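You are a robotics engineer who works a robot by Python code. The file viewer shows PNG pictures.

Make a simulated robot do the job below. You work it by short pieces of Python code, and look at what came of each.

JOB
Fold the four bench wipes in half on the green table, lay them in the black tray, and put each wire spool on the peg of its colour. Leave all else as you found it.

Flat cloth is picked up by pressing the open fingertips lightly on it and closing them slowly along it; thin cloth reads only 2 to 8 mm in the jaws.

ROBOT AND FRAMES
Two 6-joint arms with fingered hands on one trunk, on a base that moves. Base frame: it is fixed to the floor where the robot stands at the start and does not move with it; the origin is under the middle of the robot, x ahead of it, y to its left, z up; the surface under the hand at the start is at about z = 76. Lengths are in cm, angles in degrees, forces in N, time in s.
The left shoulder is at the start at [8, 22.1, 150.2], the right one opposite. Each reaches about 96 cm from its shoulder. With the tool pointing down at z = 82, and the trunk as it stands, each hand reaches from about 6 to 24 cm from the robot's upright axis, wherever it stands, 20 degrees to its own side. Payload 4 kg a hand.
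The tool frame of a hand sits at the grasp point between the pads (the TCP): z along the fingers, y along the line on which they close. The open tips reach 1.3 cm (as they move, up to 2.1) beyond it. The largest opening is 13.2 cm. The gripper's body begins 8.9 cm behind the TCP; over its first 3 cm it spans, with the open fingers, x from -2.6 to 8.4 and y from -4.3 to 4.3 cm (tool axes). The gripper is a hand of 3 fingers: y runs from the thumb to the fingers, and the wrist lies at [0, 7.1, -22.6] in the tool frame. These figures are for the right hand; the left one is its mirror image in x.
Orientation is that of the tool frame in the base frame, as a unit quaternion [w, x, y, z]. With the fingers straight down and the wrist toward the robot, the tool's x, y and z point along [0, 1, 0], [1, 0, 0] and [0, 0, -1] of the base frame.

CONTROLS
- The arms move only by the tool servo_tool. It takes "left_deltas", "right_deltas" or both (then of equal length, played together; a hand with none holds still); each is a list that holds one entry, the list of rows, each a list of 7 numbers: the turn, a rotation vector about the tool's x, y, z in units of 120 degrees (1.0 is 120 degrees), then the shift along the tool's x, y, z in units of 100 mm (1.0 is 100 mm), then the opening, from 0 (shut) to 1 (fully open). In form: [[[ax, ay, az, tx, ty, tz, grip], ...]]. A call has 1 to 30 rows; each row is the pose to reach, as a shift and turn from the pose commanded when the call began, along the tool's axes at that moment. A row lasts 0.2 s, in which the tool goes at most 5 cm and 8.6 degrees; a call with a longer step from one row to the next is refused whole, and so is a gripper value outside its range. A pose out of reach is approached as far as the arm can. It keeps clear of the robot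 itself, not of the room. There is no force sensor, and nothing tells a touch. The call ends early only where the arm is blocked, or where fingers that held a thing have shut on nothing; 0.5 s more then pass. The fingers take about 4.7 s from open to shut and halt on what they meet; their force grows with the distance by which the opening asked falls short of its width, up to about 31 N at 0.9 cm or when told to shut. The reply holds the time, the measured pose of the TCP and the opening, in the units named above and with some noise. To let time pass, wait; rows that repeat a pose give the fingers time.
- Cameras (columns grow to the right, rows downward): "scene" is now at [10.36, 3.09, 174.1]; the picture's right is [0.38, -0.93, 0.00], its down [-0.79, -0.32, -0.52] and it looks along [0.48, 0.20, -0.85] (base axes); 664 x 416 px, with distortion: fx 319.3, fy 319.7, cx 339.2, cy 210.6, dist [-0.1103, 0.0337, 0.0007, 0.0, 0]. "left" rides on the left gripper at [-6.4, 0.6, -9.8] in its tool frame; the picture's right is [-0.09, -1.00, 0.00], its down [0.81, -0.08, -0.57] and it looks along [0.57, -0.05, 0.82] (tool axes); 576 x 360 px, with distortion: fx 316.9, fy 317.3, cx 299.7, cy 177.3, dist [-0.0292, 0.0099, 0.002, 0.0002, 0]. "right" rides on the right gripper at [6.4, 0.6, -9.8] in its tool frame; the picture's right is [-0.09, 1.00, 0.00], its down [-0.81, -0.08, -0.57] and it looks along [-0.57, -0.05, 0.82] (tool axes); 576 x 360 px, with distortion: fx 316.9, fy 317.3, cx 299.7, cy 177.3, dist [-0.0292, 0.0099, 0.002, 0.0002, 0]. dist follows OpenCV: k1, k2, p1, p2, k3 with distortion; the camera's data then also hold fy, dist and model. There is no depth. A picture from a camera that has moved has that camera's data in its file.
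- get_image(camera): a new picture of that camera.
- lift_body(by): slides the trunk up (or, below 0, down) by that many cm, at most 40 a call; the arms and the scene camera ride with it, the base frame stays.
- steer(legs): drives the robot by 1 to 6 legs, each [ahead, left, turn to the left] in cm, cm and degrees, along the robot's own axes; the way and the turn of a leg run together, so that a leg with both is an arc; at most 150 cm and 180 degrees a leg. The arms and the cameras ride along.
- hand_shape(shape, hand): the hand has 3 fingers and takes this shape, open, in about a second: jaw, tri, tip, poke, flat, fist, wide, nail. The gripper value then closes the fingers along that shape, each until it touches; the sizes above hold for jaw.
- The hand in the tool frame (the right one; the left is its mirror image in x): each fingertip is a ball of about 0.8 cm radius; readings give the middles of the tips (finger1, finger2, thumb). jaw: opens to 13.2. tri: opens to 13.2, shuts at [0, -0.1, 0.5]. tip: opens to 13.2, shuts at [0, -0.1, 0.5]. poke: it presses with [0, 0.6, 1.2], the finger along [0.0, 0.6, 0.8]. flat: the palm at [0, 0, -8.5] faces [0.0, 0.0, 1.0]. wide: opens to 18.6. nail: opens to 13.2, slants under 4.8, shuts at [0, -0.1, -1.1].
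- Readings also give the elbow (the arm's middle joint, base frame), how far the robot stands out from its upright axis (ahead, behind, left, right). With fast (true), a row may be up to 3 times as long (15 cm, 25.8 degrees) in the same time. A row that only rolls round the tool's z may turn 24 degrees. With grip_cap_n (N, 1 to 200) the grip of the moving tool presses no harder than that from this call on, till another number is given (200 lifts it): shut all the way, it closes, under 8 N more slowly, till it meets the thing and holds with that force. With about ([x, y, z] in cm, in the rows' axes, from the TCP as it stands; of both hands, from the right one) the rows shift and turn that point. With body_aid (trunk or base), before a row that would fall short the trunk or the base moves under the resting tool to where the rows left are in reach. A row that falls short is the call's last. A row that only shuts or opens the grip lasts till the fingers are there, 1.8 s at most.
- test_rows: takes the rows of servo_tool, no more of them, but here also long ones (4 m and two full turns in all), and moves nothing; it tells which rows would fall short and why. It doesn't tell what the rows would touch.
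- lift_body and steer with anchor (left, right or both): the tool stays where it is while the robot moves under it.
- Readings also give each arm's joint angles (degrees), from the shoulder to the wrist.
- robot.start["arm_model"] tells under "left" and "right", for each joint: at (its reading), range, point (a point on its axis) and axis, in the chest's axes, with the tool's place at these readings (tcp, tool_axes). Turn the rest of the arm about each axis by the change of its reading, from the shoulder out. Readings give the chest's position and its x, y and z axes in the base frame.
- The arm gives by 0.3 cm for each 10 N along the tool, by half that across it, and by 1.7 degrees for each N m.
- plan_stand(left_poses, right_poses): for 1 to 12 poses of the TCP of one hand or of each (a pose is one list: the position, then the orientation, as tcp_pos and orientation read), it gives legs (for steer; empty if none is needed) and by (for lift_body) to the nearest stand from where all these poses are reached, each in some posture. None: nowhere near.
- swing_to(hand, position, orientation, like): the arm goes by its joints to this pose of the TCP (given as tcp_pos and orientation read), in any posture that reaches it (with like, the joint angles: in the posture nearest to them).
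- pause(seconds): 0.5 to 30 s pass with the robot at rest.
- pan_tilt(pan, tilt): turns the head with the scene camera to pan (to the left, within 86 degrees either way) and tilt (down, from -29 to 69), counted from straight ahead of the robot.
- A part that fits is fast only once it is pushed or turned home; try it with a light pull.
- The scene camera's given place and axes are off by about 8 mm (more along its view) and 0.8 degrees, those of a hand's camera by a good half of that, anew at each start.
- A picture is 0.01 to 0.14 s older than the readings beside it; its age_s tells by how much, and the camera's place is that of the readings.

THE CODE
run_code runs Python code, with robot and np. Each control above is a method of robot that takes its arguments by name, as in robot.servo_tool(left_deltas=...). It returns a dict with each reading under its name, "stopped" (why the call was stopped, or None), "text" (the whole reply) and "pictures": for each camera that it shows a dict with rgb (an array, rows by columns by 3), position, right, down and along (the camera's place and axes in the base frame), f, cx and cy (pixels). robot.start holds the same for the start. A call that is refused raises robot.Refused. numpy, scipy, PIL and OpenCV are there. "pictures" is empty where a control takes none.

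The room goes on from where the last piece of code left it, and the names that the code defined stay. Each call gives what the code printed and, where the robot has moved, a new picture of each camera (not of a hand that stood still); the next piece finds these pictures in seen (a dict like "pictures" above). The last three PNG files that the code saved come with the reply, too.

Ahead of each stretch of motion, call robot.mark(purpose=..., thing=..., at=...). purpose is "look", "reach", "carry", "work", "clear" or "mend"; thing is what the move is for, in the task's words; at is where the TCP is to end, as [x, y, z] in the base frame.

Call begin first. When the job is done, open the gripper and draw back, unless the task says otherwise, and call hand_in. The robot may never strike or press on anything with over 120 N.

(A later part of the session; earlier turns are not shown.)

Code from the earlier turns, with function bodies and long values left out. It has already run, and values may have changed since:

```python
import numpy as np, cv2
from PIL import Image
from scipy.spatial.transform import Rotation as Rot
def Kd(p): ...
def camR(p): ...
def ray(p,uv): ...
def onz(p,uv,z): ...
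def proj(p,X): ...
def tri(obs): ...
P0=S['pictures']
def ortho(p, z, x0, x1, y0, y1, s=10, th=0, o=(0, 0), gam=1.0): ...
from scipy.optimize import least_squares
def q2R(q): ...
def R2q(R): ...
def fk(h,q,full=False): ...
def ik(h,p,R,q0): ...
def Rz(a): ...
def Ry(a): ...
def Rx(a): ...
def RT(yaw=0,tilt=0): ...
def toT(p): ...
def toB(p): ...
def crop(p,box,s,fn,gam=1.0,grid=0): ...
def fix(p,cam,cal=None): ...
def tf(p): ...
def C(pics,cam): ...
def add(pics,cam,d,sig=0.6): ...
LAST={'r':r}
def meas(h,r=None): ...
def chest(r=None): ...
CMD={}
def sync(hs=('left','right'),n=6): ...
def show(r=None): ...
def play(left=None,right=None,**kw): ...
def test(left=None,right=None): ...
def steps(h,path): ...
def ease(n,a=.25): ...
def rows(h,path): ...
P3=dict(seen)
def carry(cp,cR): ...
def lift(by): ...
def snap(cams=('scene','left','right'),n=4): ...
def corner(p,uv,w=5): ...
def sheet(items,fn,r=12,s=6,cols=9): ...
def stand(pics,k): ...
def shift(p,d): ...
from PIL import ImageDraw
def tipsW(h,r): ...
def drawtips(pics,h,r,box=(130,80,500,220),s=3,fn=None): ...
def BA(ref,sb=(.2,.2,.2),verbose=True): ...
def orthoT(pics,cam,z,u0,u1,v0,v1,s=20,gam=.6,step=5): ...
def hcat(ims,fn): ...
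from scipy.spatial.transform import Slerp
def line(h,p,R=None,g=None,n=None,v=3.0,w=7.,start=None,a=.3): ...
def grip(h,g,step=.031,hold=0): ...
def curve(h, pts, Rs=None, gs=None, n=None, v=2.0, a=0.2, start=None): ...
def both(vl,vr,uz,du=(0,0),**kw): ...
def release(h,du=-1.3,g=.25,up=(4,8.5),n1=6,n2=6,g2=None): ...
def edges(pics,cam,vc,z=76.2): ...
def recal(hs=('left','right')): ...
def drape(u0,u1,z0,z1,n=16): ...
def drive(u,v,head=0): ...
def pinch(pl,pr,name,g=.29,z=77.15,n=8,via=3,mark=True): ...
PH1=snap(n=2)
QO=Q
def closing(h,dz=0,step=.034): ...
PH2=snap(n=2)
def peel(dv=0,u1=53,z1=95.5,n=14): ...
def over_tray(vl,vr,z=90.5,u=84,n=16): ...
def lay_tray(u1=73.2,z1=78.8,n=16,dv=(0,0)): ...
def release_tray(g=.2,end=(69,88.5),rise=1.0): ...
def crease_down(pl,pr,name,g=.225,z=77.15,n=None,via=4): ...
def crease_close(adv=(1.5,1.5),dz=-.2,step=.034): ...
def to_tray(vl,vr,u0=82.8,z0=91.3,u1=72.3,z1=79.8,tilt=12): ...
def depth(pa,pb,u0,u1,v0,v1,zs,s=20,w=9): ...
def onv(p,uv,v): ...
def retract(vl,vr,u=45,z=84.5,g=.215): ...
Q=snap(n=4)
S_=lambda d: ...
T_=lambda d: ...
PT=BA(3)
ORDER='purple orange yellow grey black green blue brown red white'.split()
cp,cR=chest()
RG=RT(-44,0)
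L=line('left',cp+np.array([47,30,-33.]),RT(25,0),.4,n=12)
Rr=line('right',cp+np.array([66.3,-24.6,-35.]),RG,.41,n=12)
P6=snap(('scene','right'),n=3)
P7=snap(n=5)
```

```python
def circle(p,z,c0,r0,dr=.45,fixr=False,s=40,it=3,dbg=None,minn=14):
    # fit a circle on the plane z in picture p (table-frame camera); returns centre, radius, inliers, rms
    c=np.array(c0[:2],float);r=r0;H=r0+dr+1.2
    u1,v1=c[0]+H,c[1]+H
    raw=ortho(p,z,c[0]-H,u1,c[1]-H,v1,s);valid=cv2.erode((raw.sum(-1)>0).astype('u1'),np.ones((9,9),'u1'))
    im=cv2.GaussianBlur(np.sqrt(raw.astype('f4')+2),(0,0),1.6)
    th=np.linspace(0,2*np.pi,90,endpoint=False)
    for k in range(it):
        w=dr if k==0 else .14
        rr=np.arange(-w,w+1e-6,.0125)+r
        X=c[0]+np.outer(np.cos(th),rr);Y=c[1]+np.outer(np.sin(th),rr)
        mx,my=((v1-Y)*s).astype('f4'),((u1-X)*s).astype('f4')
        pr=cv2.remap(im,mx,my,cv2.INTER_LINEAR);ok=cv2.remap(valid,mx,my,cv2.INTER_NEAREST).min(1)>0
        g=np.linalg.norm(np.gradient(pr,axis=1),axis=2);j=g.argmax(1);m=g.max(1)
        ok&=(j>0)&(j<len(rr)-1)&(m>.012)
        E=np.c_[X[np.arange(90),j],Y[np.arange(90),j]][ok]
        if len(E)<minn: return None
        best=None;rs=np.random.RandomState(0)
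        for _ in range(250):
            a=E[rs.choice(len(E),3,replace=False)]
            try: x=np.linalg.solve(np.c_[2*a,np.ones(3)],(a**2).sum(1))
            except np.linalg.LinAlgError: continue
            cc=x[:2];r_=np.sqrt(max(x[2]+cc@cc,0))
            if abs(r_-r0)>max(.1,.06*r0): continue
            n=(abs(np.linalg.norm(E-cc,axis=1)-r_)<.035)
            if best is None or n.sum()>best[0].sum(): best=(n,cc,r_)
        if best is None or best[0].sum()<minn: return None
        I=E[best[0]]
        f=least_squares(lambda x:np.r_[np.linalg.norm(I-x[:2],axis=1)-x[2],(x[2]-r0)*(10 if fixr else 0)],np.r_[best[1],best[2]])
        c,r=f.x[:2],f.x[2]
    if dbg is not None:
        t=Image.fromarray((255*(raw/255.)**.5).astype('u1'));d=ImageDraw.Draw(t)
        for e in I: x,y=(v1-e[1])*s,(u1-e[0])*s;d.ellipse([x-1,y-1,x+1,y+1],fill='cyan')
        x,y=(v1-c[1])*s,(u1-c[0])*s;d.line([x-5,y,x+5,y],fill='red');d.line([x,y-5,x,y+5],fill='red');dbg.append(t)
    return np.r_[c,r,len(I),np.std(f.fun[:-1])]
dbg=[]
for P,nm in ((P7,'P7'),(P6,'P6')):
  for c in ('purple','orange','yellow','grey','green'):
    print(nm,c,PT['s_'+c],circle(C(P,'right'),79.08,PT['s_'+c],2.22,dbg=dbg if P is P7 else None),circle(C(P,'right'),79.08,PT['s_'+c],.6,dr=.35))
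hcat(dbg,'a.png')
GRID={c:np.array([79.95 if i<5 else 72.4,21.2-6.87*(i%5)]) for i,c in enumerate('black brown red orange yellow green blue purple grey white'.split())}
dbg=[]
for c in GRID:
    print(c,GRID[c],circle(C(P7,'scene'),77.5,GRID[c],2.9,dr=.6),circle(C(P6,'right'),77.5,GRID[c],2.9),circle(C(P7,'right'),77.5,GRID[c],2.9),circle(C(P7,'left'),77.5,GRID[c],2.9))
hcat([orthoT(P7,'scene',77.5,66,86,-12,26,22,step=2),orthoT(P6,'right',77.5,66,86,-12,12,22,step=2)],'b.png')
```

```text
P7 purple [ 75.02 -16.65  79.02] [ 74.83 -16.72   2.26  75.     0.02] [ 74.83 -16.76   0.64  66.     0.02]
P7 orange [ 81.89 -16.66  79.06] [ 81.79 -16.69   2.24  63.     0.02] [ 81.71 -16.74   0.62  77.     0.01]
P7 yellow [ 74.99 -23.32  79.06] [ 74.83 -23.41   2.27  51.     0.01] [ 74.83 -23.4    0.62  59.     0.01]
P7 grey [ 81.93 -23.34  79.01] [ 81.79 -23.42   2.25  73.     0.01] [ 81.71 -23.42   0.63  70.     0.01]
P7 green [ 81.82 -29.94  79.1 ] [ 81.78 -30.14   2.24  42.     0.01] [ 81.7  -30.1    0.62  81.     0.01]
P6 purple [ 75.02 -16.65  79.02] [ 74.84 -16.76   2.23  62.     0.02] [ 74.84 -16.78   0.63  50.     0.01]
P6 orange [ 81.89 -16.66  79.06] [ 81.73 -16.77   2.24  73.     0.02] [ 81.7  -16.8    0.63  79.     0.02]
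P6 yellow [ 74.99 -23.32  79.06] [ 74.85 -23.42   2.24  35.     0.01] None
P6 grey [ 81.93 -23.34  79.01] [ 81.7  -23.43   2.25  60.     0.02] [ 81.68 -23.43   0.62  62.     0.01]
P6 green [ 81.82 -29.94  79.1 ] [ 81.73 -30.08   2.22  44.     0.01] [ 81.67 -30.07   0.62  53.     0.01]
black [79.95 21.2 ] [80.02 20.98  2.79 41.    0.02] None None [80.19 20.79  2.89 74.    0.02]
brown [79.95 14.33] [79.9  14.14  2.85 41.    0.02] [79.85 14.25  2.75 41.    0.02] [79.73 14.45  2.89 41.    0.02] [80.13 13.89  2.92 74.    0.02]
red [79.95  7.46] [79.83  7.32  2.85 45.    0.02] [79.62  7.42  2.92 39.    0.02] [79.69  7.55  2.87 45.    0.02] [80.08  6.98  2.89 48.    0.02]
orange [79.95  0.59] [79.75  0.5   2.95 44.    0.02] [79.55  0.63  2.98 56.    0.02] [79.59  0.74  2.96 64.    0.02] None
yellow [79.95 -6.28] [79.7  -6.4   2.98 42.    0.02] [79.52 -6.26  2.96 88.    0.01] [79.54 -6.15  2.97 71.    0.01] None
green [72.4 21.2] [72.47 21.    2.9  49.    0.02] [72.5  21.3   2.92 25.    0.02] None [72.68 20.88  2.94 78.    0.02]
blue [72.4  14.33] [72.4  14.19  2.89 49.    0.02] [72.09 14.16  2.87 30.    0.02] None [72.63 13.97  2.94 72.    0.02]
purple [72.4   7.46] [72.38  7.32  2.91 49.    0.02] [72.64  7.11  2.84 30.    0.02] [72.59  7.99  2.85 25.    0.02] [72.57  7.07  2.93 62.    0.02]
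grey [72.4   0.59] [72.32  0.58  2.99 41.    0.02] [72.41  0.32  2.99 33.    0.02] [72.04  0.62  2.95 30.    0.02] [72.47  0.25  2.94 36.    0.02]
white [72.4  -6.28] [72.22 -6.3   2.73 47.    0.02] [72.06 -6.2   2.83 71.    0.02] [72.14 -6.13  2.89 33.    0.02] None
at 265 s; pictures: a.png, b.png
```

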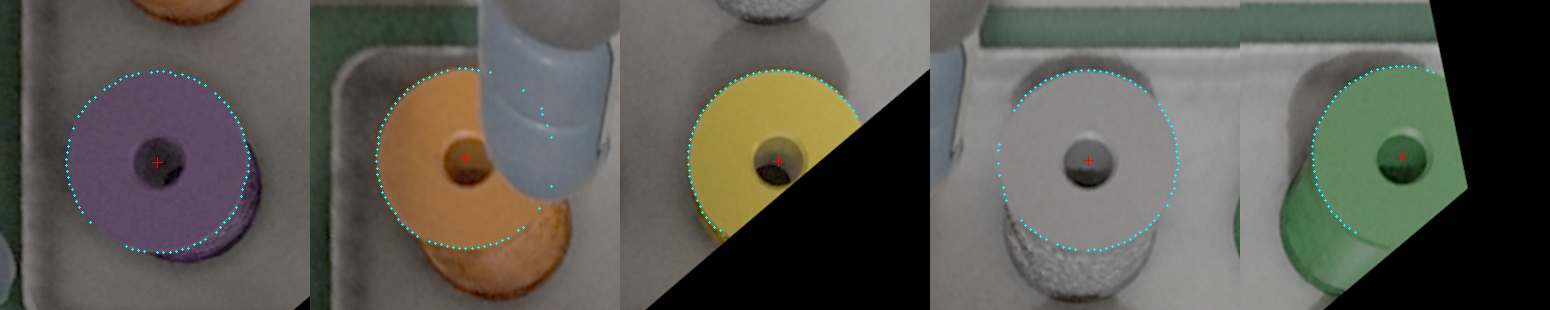

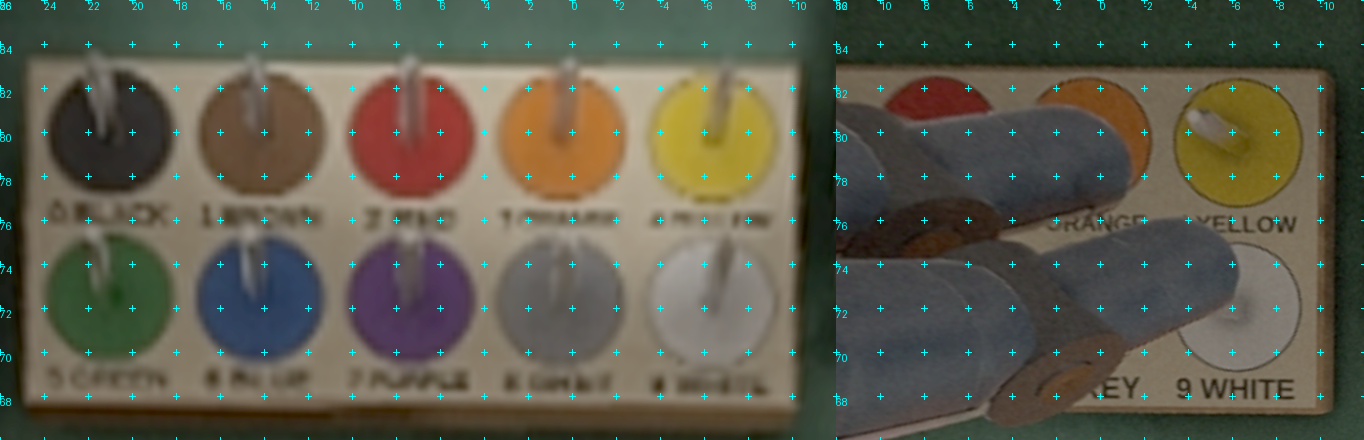

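```python
SP={c:PT['s_'+c][:2]+np.array([-.17,-.09]) for c in ORDER}
SP.update(purple=np.array([74.83,-16.74]),orange=np.array([81.72,-16.75]),yellow=np.array([74.83,-23.41]),grey=np.array([81.72,-23.42]),green=np.array([81.7,-30.09]))
PG={c:np.array([(79.5 if i<5 else 72.05)+.075*(4-i%5),-6.32+6.83*(4-i%5)]) for i,c in enumerate('black brown red orange yellow green blue purple grey white'.split())}
ZG=78.55;ZT=79.08;ZB=77.68
def camtcp(p):
    # TCP place that belongs to a raw right-camera picture (table frame)
    q=tf(p);Rc=camR(q);Rt=Rc@CAMT.T
    return q['position']-Rt@np.array([6.4,.6,-9.8]),Rt
p_,R_=meas('right');q=tf(P7['right']);CAMT=R_.T@camR(q);print(CAMT.T, R_.T@(q['position']-p_))
print(camtcp(P7['right'])[0],CMD['right'][0])
c='purple'
tgt=np.r_[SP[c],ZG]+RG@[0,.15,0]
robot.mark(purpose="reach",thing=c+" wire spool",at=list(toB(tgt)))
play(right=curve('right',[tgt+[0,0,3.5],tgt],Rs=[RG,RG],n=8,a=.3));show()
Qa=snap(('right',),n=2)
play(right=[(tgt,RG,0.)],grip_cap_n=10);show()
Qb=snap(('right',),n=2)
hcat([crop(Qa['right'],(130,40,500,330),2,None,.5),crop(Qb['right'],(130,40,500,330),2,None,.5)],'a.png')
for q in (Qa,Qb): print(circle(C(q,'right'),ZT,SP[c],2.24),circle(C(q,'right'),ZT,SP[c],.62,dr=.35))
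```

```text
[[-0.09  1.    0.  ]
 [-0.81 -0.08 -0.57]
 [-0.57 -0.05  0.82]] [ 6.27  0.53 -9.8 ]
[ 74.75 -17.54  86.73] [ 74.61 -17.58  86.79]
t 267.7 stopped None chest [  8.32   7.35 121.74] head -0.84
  left [55.46 37.11 88.48] err [-0.05 -0.04 -0.13] [ 0.   0.2 -0. ] w 5.2 q [9.5, 9.5, 0.0, 135.2, -10.3, -105.5, -170.4] tips [[-1.22, 3.45, 0.63], [1.24, 3.46, 0.5], [0.01, -3.46, 0.38]]
  right [ 74.7  -16.68  78.43] err [-0.03 -0.04 -0.12] [0.1 0.1 0.2] w 5.27 q [-4.1, 28.2, 0.0, 86.2, -28.0, -85.2, -138.0] tips [[1.23, 3.43, 0.44], [-1.17, 3.38, 0.43], [-0.01, -3.61, 0.4]]
t 269.3 stopped None chest [  8.35   7.38 121.74] head -0.83
  left [55.47 37.13 88.46] err [-0.04 -0.02 -0.15] [-0.1  0.1 -0. ] w 5.2 q [9.5, 9.5, 0.0, 135.3, -10.3, -105.5, -170.4] tips [[-1.22, 3.45, 0.63], [1.24, 3.46, 0.5], [0.01, -3.46, 0.38]]
  right [ 74.73 -16.6   78.36] err [ 0.01  0.03 -0.19] [0.1 0.1 0.2] w 3.55 q [-4.1, 28.2, 0.0, 86.1, -28.1, -85.2, -137.9] tips [[1.21, 2.69, 0.61], [-1.17, 2.46, 0.51], [0.03, -2.66, 0.43]]
[ 74.95 -16.58   2.29  73.     0.01] [ 74.9  -16.63   0.63  88.     0.01]
[ 74.71 -16.38   2.3   72.     0.02] [ 74.64 -16.43   0.63  90.     0.01]
at 269 s; pictures: scene, right, a.png
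```

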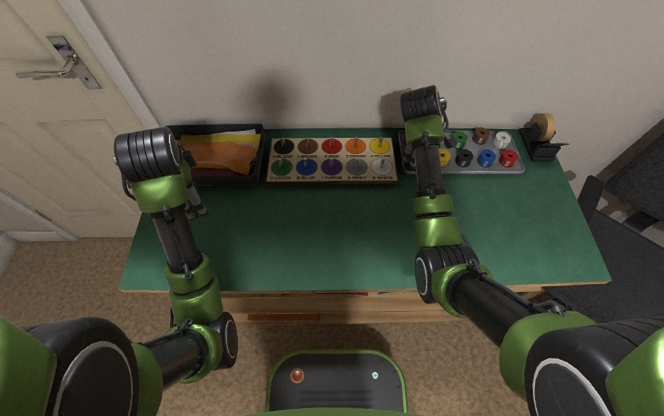

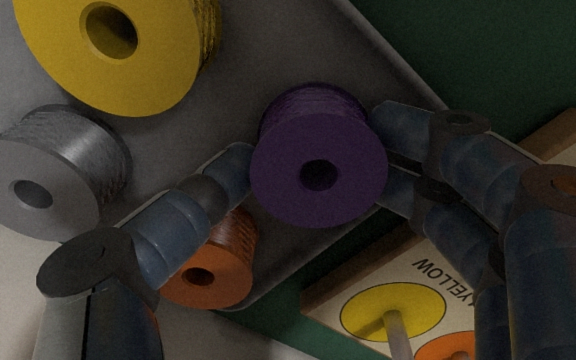

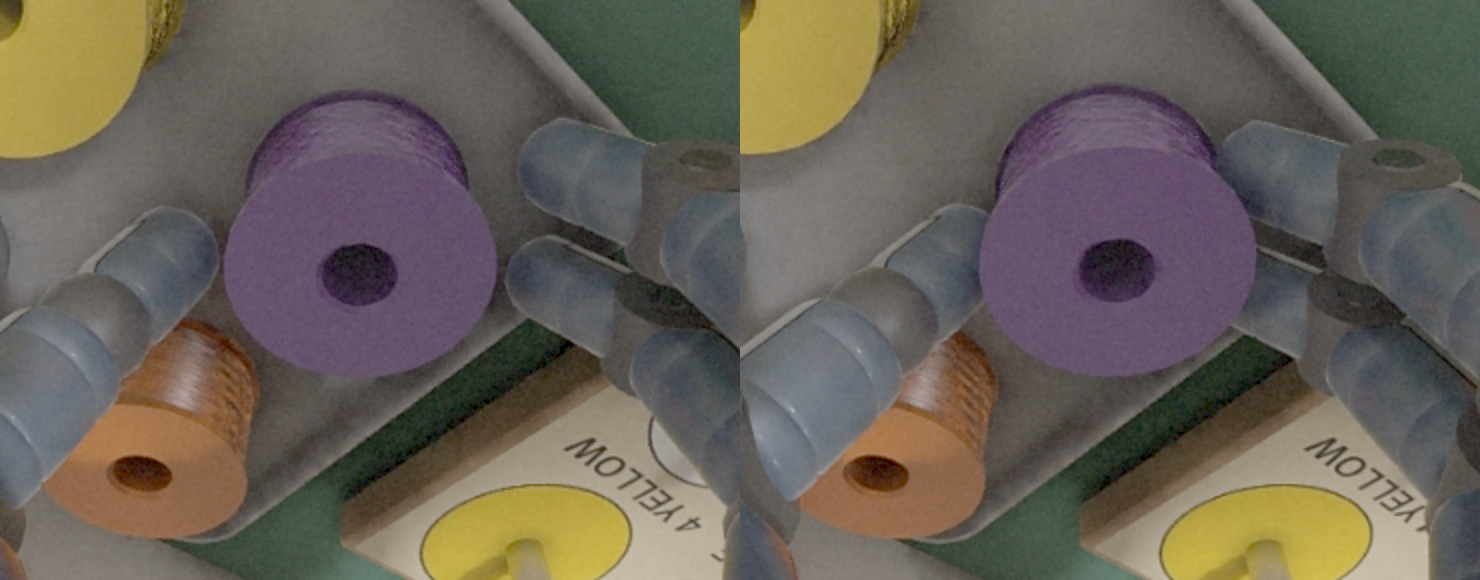

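```python
ZT=79.27;RSP=2.24;RD=2.93
def held(P,dbg=None):
    cam=C(P,'right');tp,Rt=camtcp(P['right'])
    f=circle(cam,tp[2]+.84,tp+Rt@[0,.15,0],RSP,dbg=dbg)
    X=cam['position']+(np.r_[f[:2],tp[2]+.84]-cam['position'])*RSP/f[2]
    return X,Rt.T@(X-tp),f
def disc(P,c,dbg=None):
    return circle(C(P,'right'),ZB,PG[c],RD,dr=.4,fixr=True,dbg=dbg)
print(held(Qb),held(Qa))
OFF=np.array([0,.17,0])
def carry_to(c,R,zh=83.8,top=85.8):
    p0,Ra=CMD['right'];e=np.r_[PG[c],zh]-R@OFF
    d=(e-p0)*[1,1,0];u=d/np.linalg.norm(d)
    pts=[p0+[0,0,3.6],p0+u*1.5+[0,0,top-.9-p0[2]],p0+d*.5+[0,0,top+.8-p0[2]],e-u*2.5+[0,0,top-.6-zh],e]
    sl=Slerp([0,1],Rot.from_matrix([Ra,R]))
    robot.mark(purpose="carry",thing=c+" wire spool",at=list(toB([e[0],e[1],79.7])))
    path=curve('right',pts,Rs=[sl(s).as_matrix() for s in (0,.02,.5,.98,1)],v=3.0,a=.25)
    play(right=path)
carry_to('purple',RG);show()
Q=snap(('right','scene'),n=3);dbg=[]
print(held(Q,dbg))
for k in PG: print(k,PG[k],disc(Q,k,dbg if k=='purple' else None))
hcat(dbg+[crop(Q['right'],(180,20,460,300),2,None,.5)],'a.png')
```

```text
(array([ 74.61, -16.48,  79.29]), array([ 0.15,  0.23, -0.92]), array([ 74.65, -16.44,   2.26,  71.  ,   0.02])) (array([ 74.86, -16.67,  79.25]), array([ 0.03, -0.05, -0.82]), array([ 74.85, -16.68,   2.23,  73.  ,   0.01]))
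t 273.3 stopped None chest [  8.36   7.45 121.74] head -0.83
  left [55.47 37.2  88.44] err [-0.04  0.05 -0.17] [-0.1  0.1 -0. ] w 5.2 q [9.5, 9.5, 0.0, 135.3, -10.3, -105.5, -170.4] tips [[-1.22, 3.45, 0.63], [1.24, 3.46, 0.5], [0.01, -3.46, 0.38]]
  right [72.28  7.19 83.63] err [-0.04 -0.03 -0.17] [0.1 0.1 0.2] w 3.65 q [-28.5, 37.1, 0.0, 80.1, -38.1, -99.6, -121.1] tips [[1.21, 2.72, 0.53], [-1.19, 2.44, 0.51], [0.0, -2.65, 0.38]]
(array([72.18,  7.21, 84.61]), array([ 0.19,  0.15, -0.98]), array([72.25,  7.28,  2.28, 73.  ,  0.02]))
black [79.8 21. ] [79.83 20.95  2.92 83.    0.01]
brown [79.72 14.17] [79.78 14.11  2.93 69.    0.01]
red [79.65  7.34] [79.73  7.27  2.93 46.    0.01]
orange [79.58  0.51] [79.67  0.43  2.93 85.    0.01]
yellow [79.5  -6.32] [79.61 -6.42  2.93 29.    0.01]
green [72.35 21.  ] [72.33 21.03  2.95 35.    0.04]
blue [72.27 14.17] [72.35 14.25  2.91 30.    0.02]
purple [72.2   7.34] [72.28  7.34  2.93 72.    0.02]
grey [72.12  0.51] [72.23  0.5   2.93 44.    0.01]
white [72.05 -6.32] None
at 273 s; pictures: scene, right, a.png
```

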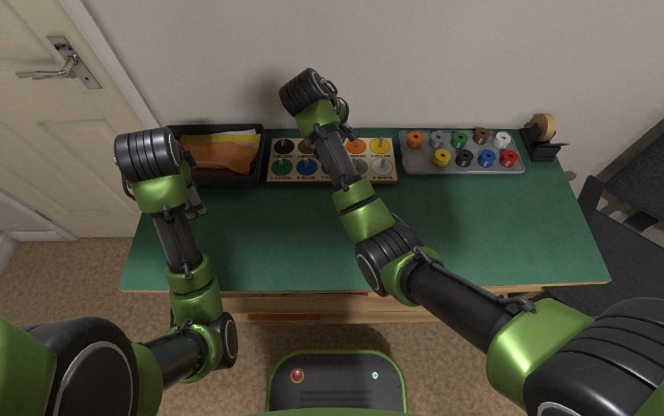

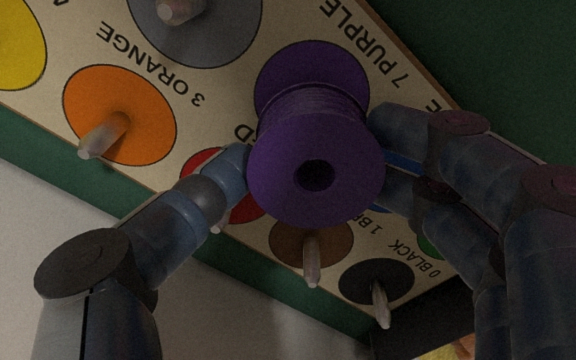

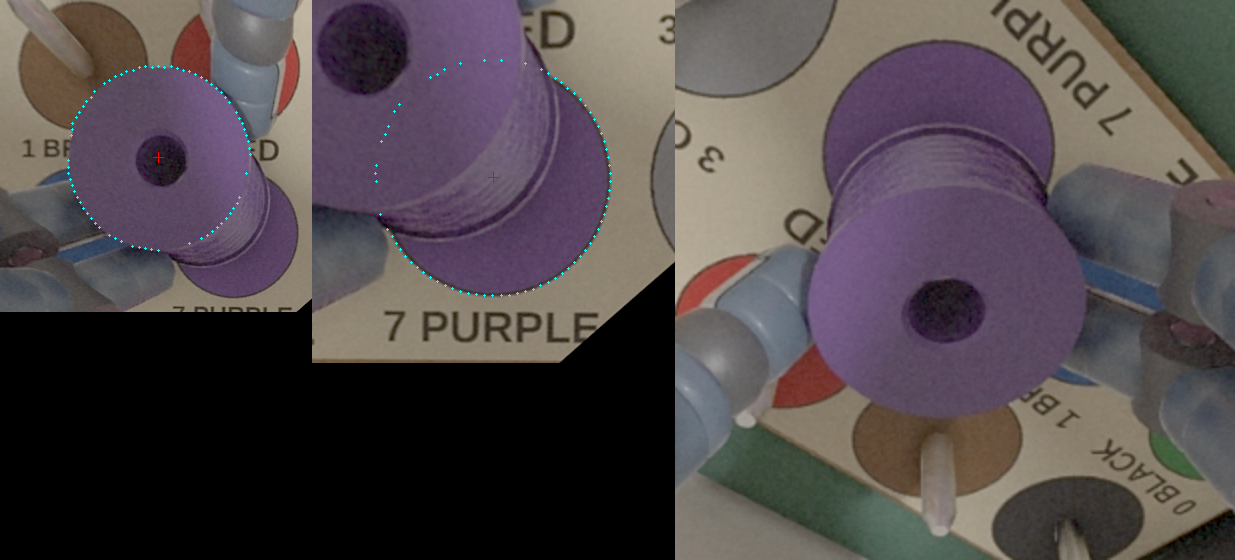

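```python
for i,c in enumerate('black brown red orange yellow green blue purple grey white'.split()):
    k=i%5;PG[c]=np.array([79.835-.055*k,20.95-6.842*k])+(np.array([-7.45,.07]) if i>=5 else 0)
X,o,f=held(Q);dbg=[]
for hgt in (2.7,2.9): print(hgt,circle(C(Q,'right'),X[2]-hgt,X,RSP,dr=.3,fixr=True,dbg=dbg))
hcat(dbg,'b.png')
CMD['right']=(CMD['right'][0]+[-.03,-.02,-.15],CMD['right'][1])   # my record of the aim was 1.5 mm high
p0=CMD['right'][0];d=np.r_[PG['purple']-X[:2],0]
path=curve('right',[p0+d+[0,0,-.6],np.r_[(p0+d)[:2],79.65]],n=8,a=.3)
play(right=path);show()
Q=snap(('right',),n=2);print(held(Q),disc(Q,'purple'))
crop(Q['right'],(130,20,500,330),3,'a.png',.5)
```

```text
2.7 [72.23  7.22  2.23 37.    0.02]
2.9 [72.31  7.31  2.25 32.    0.02]
t 275.3 stopped None chest [  8.36   7.45 121.74] head -0.83
  left [55.47 37.2  88.44] err [-0.04  0.05 -0.17] [-0.1  0.1 -0. ] w 5.2 q [9.5, 9.5, 0.0, 135.3, -10.3, -105.5, -170.4] tips [[-1.22, 3.45, 0.63], [1.24, 3.46, 0.5], [0.01, -3.46, 0.38]]
  right [72.38  7.35 79.64] err [-0.01  0.02 -0.01] [0.1 0.1 0.2] w 3.65 q [-28.6, 35.4, 0.0, 76.2, -37.7, -95.2, -117.5] tips [[1.21, 2.72, 0.53], [-1.19, 2.44, 0.51], [0.0, -2.65, 0.38]]
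(array([72.29,  7.38, 80.59]), array([ 0.17,  0.15, -0.95]), array([72.35,  7.44,  2.27, 82.  ,  0.01])) [72.29  7.37  2.94 56.    0.01]
at 275 s; pictures: scene, right, b.png, a.png
```

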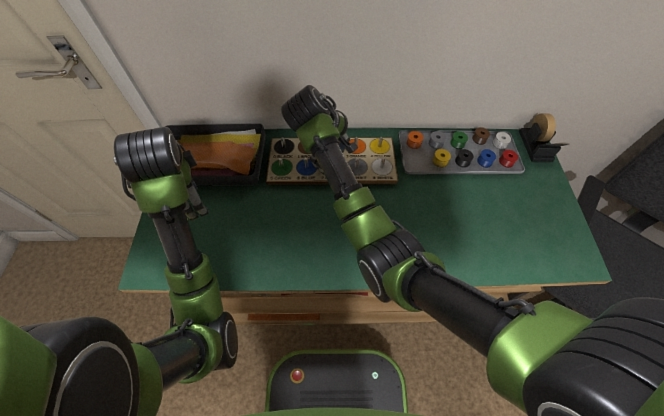

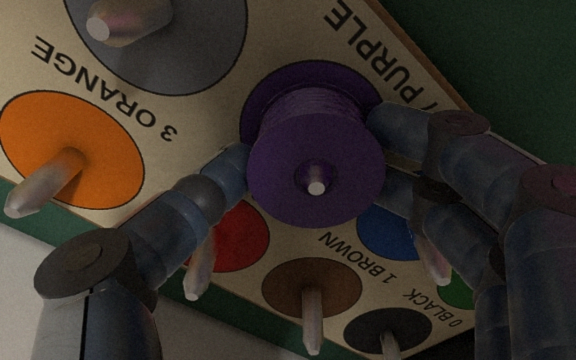

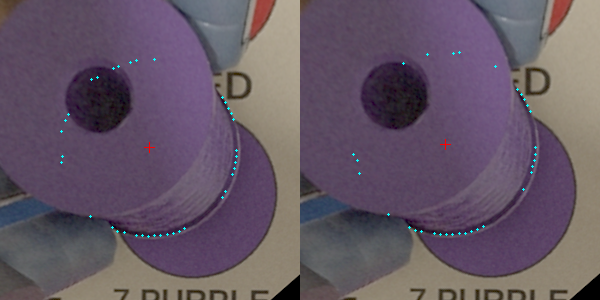

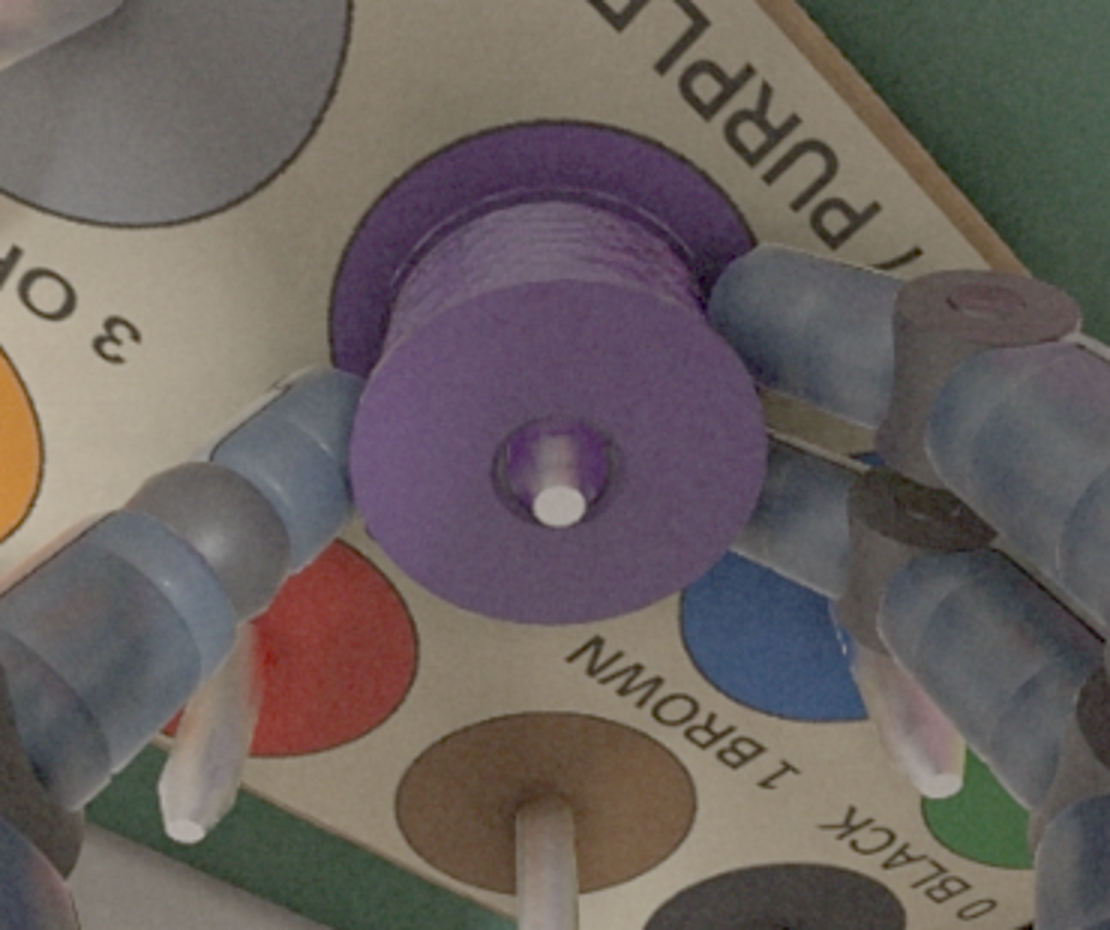

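```python
import inspect
OFF=np.array([.17,.15,0]);GO=.41
def release(c):
    p,R=CMD['right']
    robot.mark(purpose="clear",thing=c+" wire spool",at=list(toB(p+[0,0,3.5])))
    play(right=[(p,R,GO)])
def reach_to(c,R,zh=82.6,top=85.0):
    p0,Ra=CMD['right'];e=np.r_[SP[c],zh]+R@[0,.15,0]
    d=(e-p0)*[1,1,0];u=d/np.linalg.norm(d)
    pts=[p0+[0,0,3.0],p0+u*1.5+[0,0,top-.6-p0[2]],p0+d*.5+[0,0,top+.8-p0[2]],e-u*2.5+[0,0,top-.6-zh],e]
    sl=Slerp([0,1],Rot.from_matrix([Ra,R]))
    robot.mark(purpose="reach",thing=c+" wire spool",at=list(toB([e[0],e[1],78.42])))
    path=curve('right',pts,Rs=[sl(s).as_matrix() for s in (0,.02,.5,.98,1)],v=3.2,a=.25)
    play(right=path)
release('purple');show()
reach_to('orange',RG);show()
P=snap(('right','scene'))
dbg=[];print(circle(C(P,'right'),ZT,SP['orange'],2.24,dbg=dbg),SP['orange'])
if dbg: dbg[0].save('/tmp/d.png')
```

```text
t 276.5 stopped None chest [  8.35   7.46 121.74] head -0.83
  left [55.47 37.2  88.44] err [-0.04  0.05 -0.17] [-0.1  0.1 -0. ] w 5.2 q [9.5, 9.5, 0.0, 135.3, -10.3, -105.5, -170.4] tips [[-1.22, 3.45, 0.63], [1.24, 3.46, 0.5], [0.01, -3.46, 0.38]]
  right [72.38  7.35 79.67] err [-0.    0.03  0.02] [0.1 0.1 0.2] w 5.27 q [-28.6, 35.4, 0.0, 76.2, -37.7, -95.2, -117.5] tips [[1.19, 3.48, 0.56], [-1.21, 3.41, 0.5], [-0.01, -3.58, 0.38]]
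t 279.6 stopped None chest [  8.38   7.38 121.74] head -0.83
  left [55.47 37.13 88.46] err [-0.04 -0.02 -0.15] [-0.1  0.1 -0. ] w 5.2 q [9.5, 9.5, 0.0, 135.3, -10.3, -105.5, -170.4] tips [[-1.22, 3.45, 0.63], [1.24, 3.46, 0.5], [0.01, -3.46, 0.38]]
  right [ 81.66 -16.68  82.58] err [ 0.05 -0.04 -0.02] [0.1 0.1 0.2] w 5.33 q [-3.7, 41.2, 0.0, 70.9, -28.0, -83.0, -137.2] tips [[1.19, 3.48, 0.56], [-1.21, 3.41, 0.5], [-0.01, -3.58, 0.38]]
[ 81.62 -16.78   2.23  77.     0.01] [ 81.72 -16.75]
at 280 s; pictures: scene, right, d.png
```

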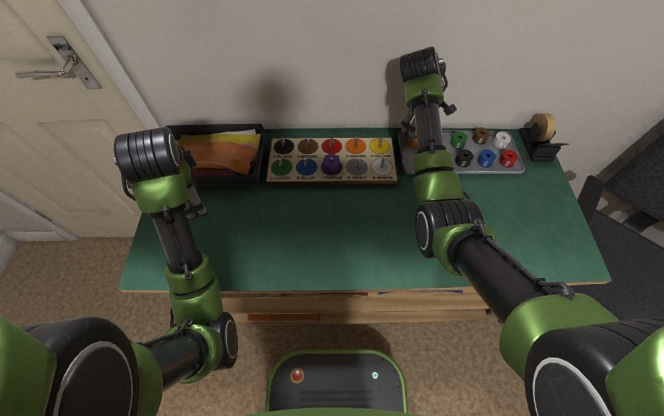

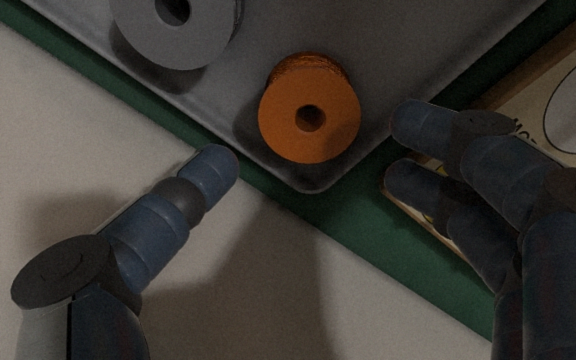

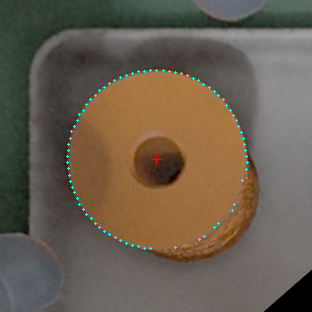

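```python
def pick(c,R,P=None,z=78.42):
    if P is not None:
        f=circle(C(P,'right'),ZT,SP[c],2.24)
        assert f is not None and np.linalg.norm(f[:2]-SP[c])<.5,f
        SP[c]=f[:2]
    tgt=np.r_[SP[c],z]+R@[0,.15,0]
    play(right=line('right',tgt,R,v=1.6))
    print('down err',meas('right')[0]-tgt)
    r=play(right=[(tgt,R,0.)]);print('width',r['right_width'],'err',meas('right')[0]-tgt)
    assert 3.0<r['right_width']<4.7
pick('orange',RG,P)
carry_to('orange',RG);show()
Q=snap(('right',));dbg=[]
X,o,f=held(Q,dbg);print(X,o,f,'corr',PG['orange']-X[:2]);print(disc(Q,'orange',dbg),PG['orange'])
hcat(dbg).save('/tmp/d.png') if len(dbg)>1 else dbg[0].save('/tmp/d.png')
```

```text
down err [ 0.03 -0.09 -0.02]
width 3.6 err [ 0.01 -0.06 -0.03]
t 285.3 stopped None chest [  8.39   7.43 121.74] head -0.83
  left [55.48 37.18 88.44] err [-0.03  0.03 -0.17] [-0.1  0.1 -0. ] w 5.2 q [9.5, 9.5, 0.0, 135.3, -10.3, -105.5, -170.4] tips [[-1.22, 3.45, 0.63], [1.24, 3.46, 0.5], [0.01, -3.46, 0.38]]
  right [79.88  0.41 83.77] err [-0.01 -0.03 -0.03] [0.1 0.1 0.1] w 3.6 q [-19.7, 44.3, 0.0, 67.1, -34.8, -90.3, -124.1] tips [[1.13, 2.59, 0.55], [-1.24, 2.49, 0.5], [-0.03, -2.71, 0.43]]
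[79.92  0.53 84.65] [ 0.04  0.12 -0.88] [79.94  0.55  2.25 72.    0.01] corr [-0.25 -0.1 ]
[79.59  0.47  2.93 68.    0.01] [79.67  0.42]
Traceback (most recent call last):
  File "code85", line 15, in <module>
    hcat(dbg).save('/tmp/d.png') if len(dbg)>1 else dbg[0].save('/tmp/d.png')
    ~~~~^^^^^
TypeError: hcat() missing 1 required positional argument: 'fn'
at 285 s; pictures: scene, right
```

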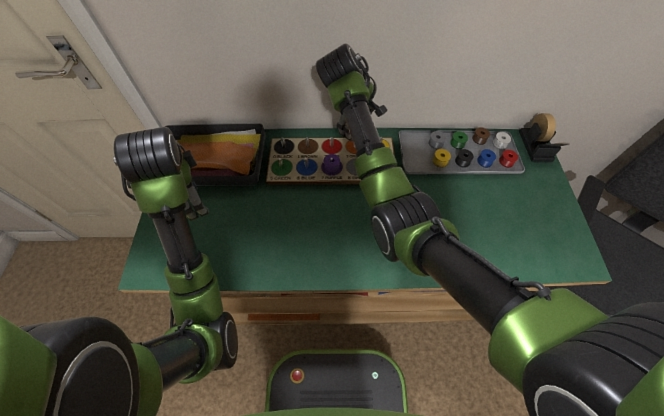

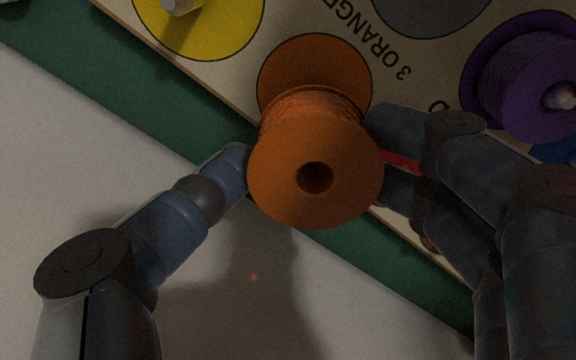

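```python
def seat(c,Q,zs=79.65):
    X,o,f=held(Q);d=disc(Q,c)
    peg=PG[c] if d is None or np.linalg.norm(d[:2]-PG[c])>.2 else (PG[c]+d[:2])/2
    corr=peg-X[:2];print('held',X,o,f,'disc',d,'corr',corr)
    assert np.linalg.norm(corr)<.8
    p,R=CMD['right'];q=p+np.r_[corr,0]
    path=curve('right',[[q[0],q[1],83.2],[q[0],q[1],82.0],[q[0],q[1],zs]],v=.9,a=.25)
    play(right=path);print('seat err',meas('right')[0]-CMD['right'][0],LAST['r']['right_width'])
    S=snap(('right',),2);X2,o2,f2=held(S);print('after',X2,o2,f2)
    return X2,o2
seat('orange',Q);
```

```text
held [79.92  0.53 84.65] [ 0.04  0.12 -0.88] [79.94  0.55  2.25 72.    0.01] disc [79.59  0.47  2.93 68.    0.01] corr [-0.29 -0.08]
seat err [-0.    0.02 -0.02] 3.6
after [79.64  0.48 80.54] [ 0.05  0.12 -0.91] [79.67  0.52  2.26 72.    0.01]
at 287 s; pictures: scene, right
```

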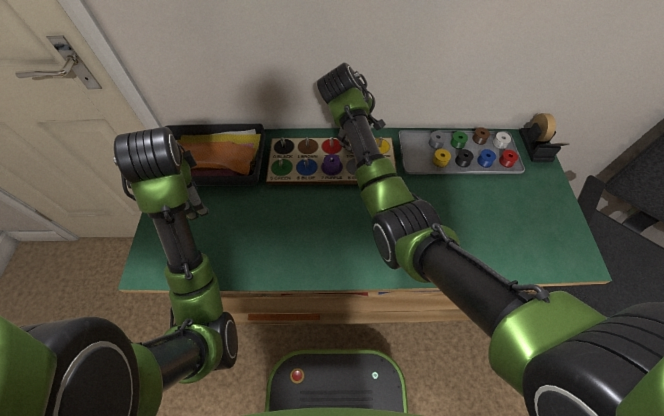

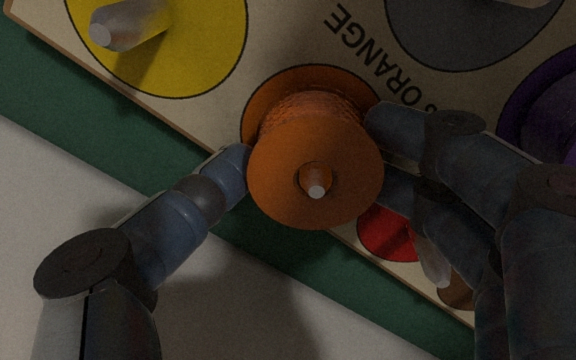

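```python
OFF=np.array([.08,.13,0])
release('orange');reach_to('yellow',RG)
P=snap(('right',))
dbg=[];print(circle(C(P,'right'),ZT,SP['yellow'],2.24,dbg=dbg),SP['yellow'],meas('right')[0]-CMD['right'][0])
```

```text
[ 74.79 -23.33   2.22  77.     0.01] [ 74.83 -23.41] [ 0.02 -0.07  0.05]
at 291 s; pictures: scene, right
```

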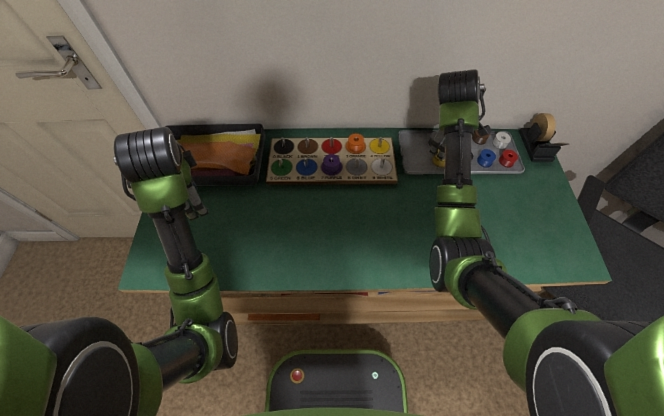

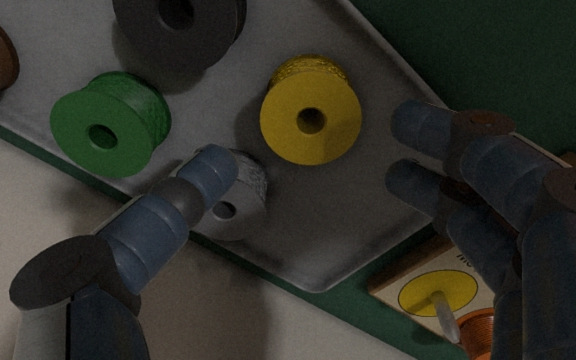

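```python
pick('yellow',RG,P)
carry_to('yellow',RG)
Q=snap(('right',));X,o,f=held(Q);print(X,o,f,'corr',PG['yellow']-X[:2]);print(disc(Q,'yellow'),PG['yellow'])
```

```text
down err [ 0.05 -0.07  0.02]
width 3.64 err [0.03 0.   0.  ]
[79.73 -6.29 84.75] [ 0.11  0.16 -0.89] [79.75 -6.27  2.25 69.    0.02] corr [-0.11 -0.13]
[79.49 -6.33  2.93 63.    0.01] [79.61 -6.42]
at 297 s; pictures: scene, right
```

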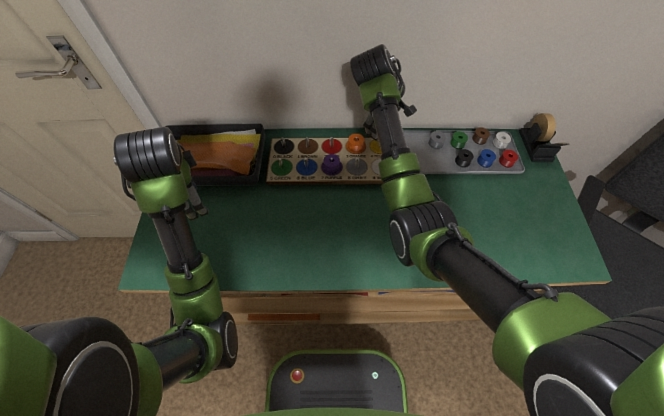

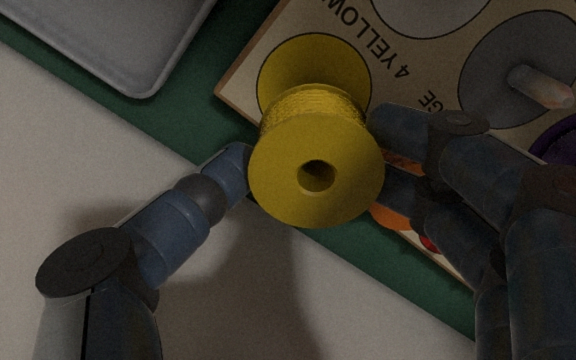

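```python
seat('yellow',Q);
```

```text
held [79.73 -6.29 84.75] [ 0.11  0.16 -0.89] [79.75 -6.27  2.25 69.    0.02] disc [79.49 -6.33  2.93 63.    0.01] corr [-0.17 -0.08]
seat err [-0.01  0.02 -0.02] 3.64
after [79.55 -6.42 80.49] [ 0.09  0.16 -0.87] [79.57 -6.41  2.25 70.    0.01]
at 299 s; pictures: scene, right
```

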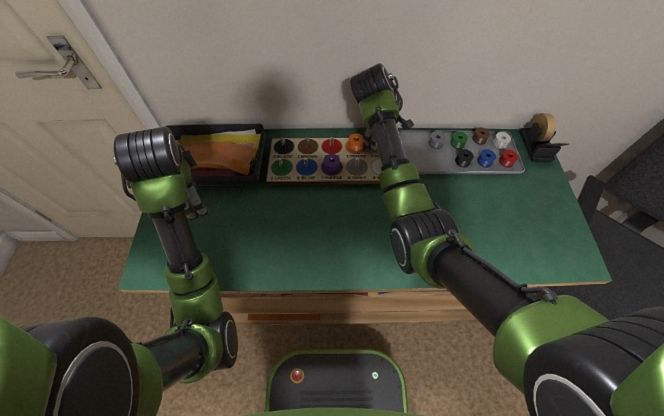

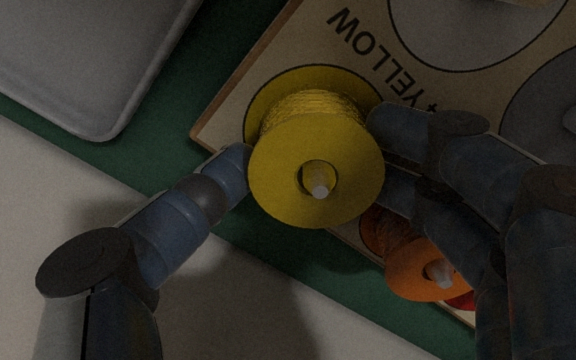

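```python
release('yellow');reach_to('grey',RG)
P=snap(('right',))
print(circle(C(P,'right'),ZT,SP['grey'],2.24),SP['grey'],meas('right')[0]-CMD['right'][0])
```

```text
[ 81.58 -23.4    2.22  74.     0.01] [ 81.72 -23.42] [0.03 0.04 0.01]
at 302 s; pictures: scene, right
```

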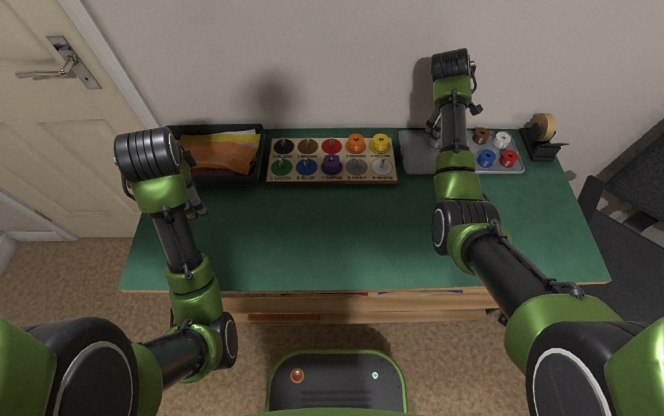

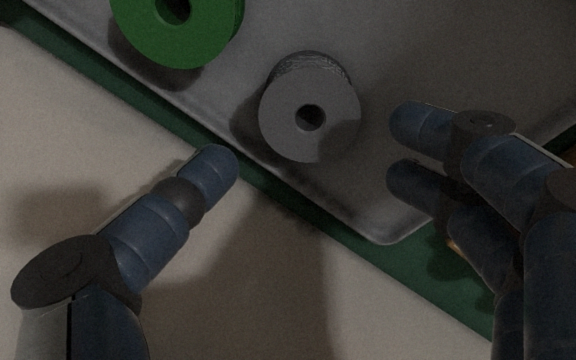

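```python
pick('grey',RG,P)
carry_to('grey',RG)
Q=snap(('right',));X,o,f=held(Q);print(X,o,f,'corr',PG['grey']-X[:2]);print(disc(Q,'grey'),PG['grey'])
```

```text
down err [ 0.05 -0.   -0.03]
width 3.64 err [ 0.04 -0.   -0.02]
[72.27  0.62 84.74] [ 0.13  0.18 -0.93] [72.32  0.67  2.27 72.    0.02] corr [-0.05 -0.13]
[72.17  0.54  2.93 60.    0.01] [72.22  0.49]
at 309 s; pictures: scene, right
```

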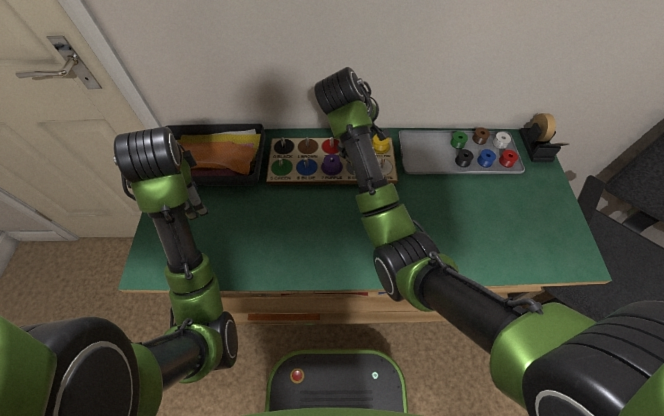

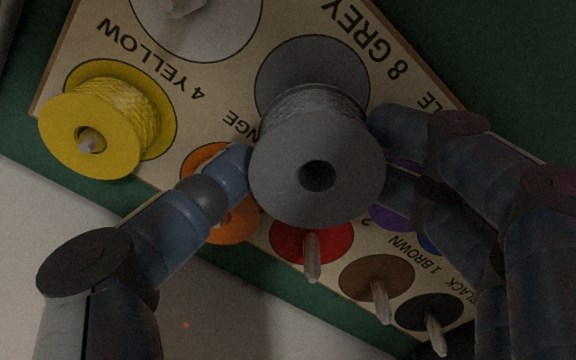

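```python
seat('grey',Q);
```

```text
held [72.27  0.62 84.74] [ 0.13  0.18 -0.93] [72.32  0.67  2.27 72.    0.02] disc [72.17  0.54  2.93 60.    0.01] corr [-0.08 -0.1 ]
seat err [0.03 0.03 0.01] 3.58
after [72.24  0.49 80.58] [ 0.13  0.19 -0.92] [72.28  0.53  2.26 64.    0.02]
at 310 s; pictures: scene, right
```

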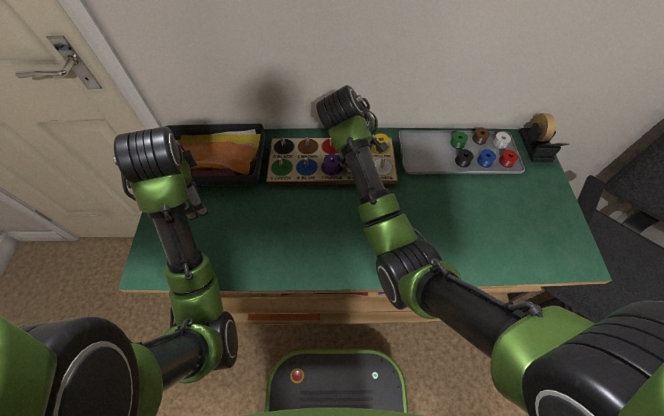

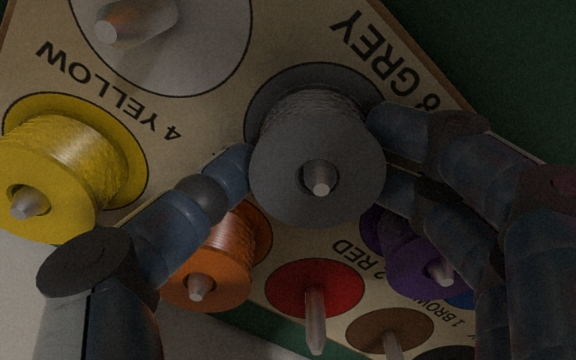

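```python
OFF=np.array([.11,.16,0])
release('grey');reach_to('black',RG)
P=snap(('right',),6);dbg=[]
print(circle(C(P,'right'),ZT,SP['black'],2.24,dbg=dbg),SP['black'],meas('right')[0]-CMD['right'][0])
if dbg: dbg[0].save('/tmp/d.png')
```

```text
[ 74.76 -29.94   2.22  66.     0.02] [ 74.79 -30.08] [ 0.04  0.03 -0.01]
at 315 s; pictures: scene, right, d.png
```

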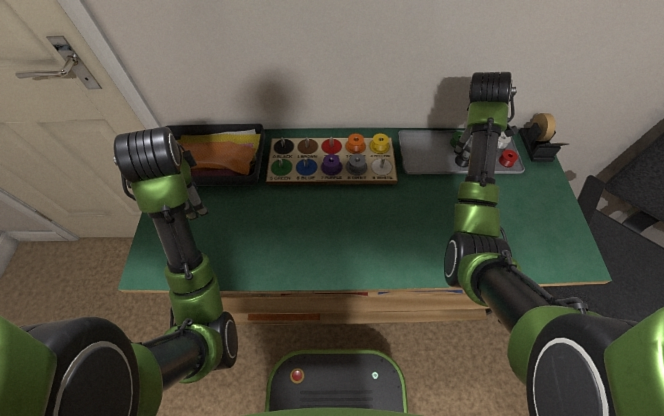

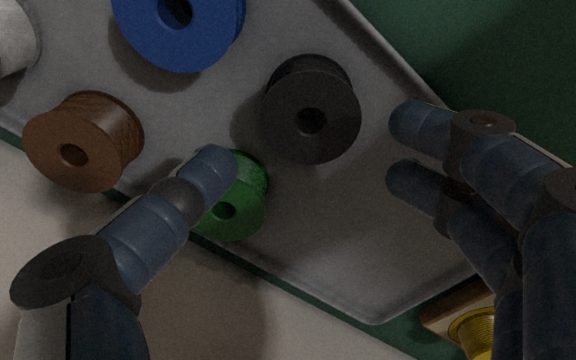

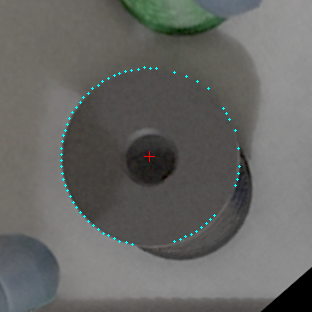

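```python
pick('black',RG,P)
carry_to('black',RT(-15,0));show()
Q=snap(('right',),6);dbg=[];X,o,f=held(Q,dbg);print(X,o,f,'corr',PG['black']-X[:2]);print(disc(Q,'black',dbg),PG['black'])
hcat(dbg,'/tmp/d.png')
```

```text
down err [ 0.04 -0.05 -0.01]
width 3.67 err [ 0.02 -0.03  0.  ]
t 324.1 stopped None chest [  8.39   7.51 121.74] head -0.83
  left [55.47 37.21 88.47] err [-0.03  0.05 -0.14] [-0.1  0.1 -0. ] w 5.2 q [9.5, 9.6, 0.0, 135.3, -10.4, -105.6, -170.4] tips [[-1.22, 3.45, 0.63], [1.24, 3.46, 0.5], [0.01, -3.46, 0.38]]
  right [80.   21.03 83.75] err [-0.02  0.01 -0.05] [-0.1  0.1 -0.1] w 3.64 q [-34.2, 58.8, 0.0, 39.1, -30.6, -71.5, -128.6] tips [[1.17, 2.56, 0.54], [-1.3, 2.34, 0.49], [0.01, -2.73, 0.36]]
[80.01 21.09 84.55] [ 0.03  0.11 -0.81] [80.01 21.07  2.23 57.    0.01] corr [-0.18 -0.14]
[79.84 20.83  2.93 63.    0.01] [79.83 20.95]
at 324 s; pictures: scene, right, d.png
```

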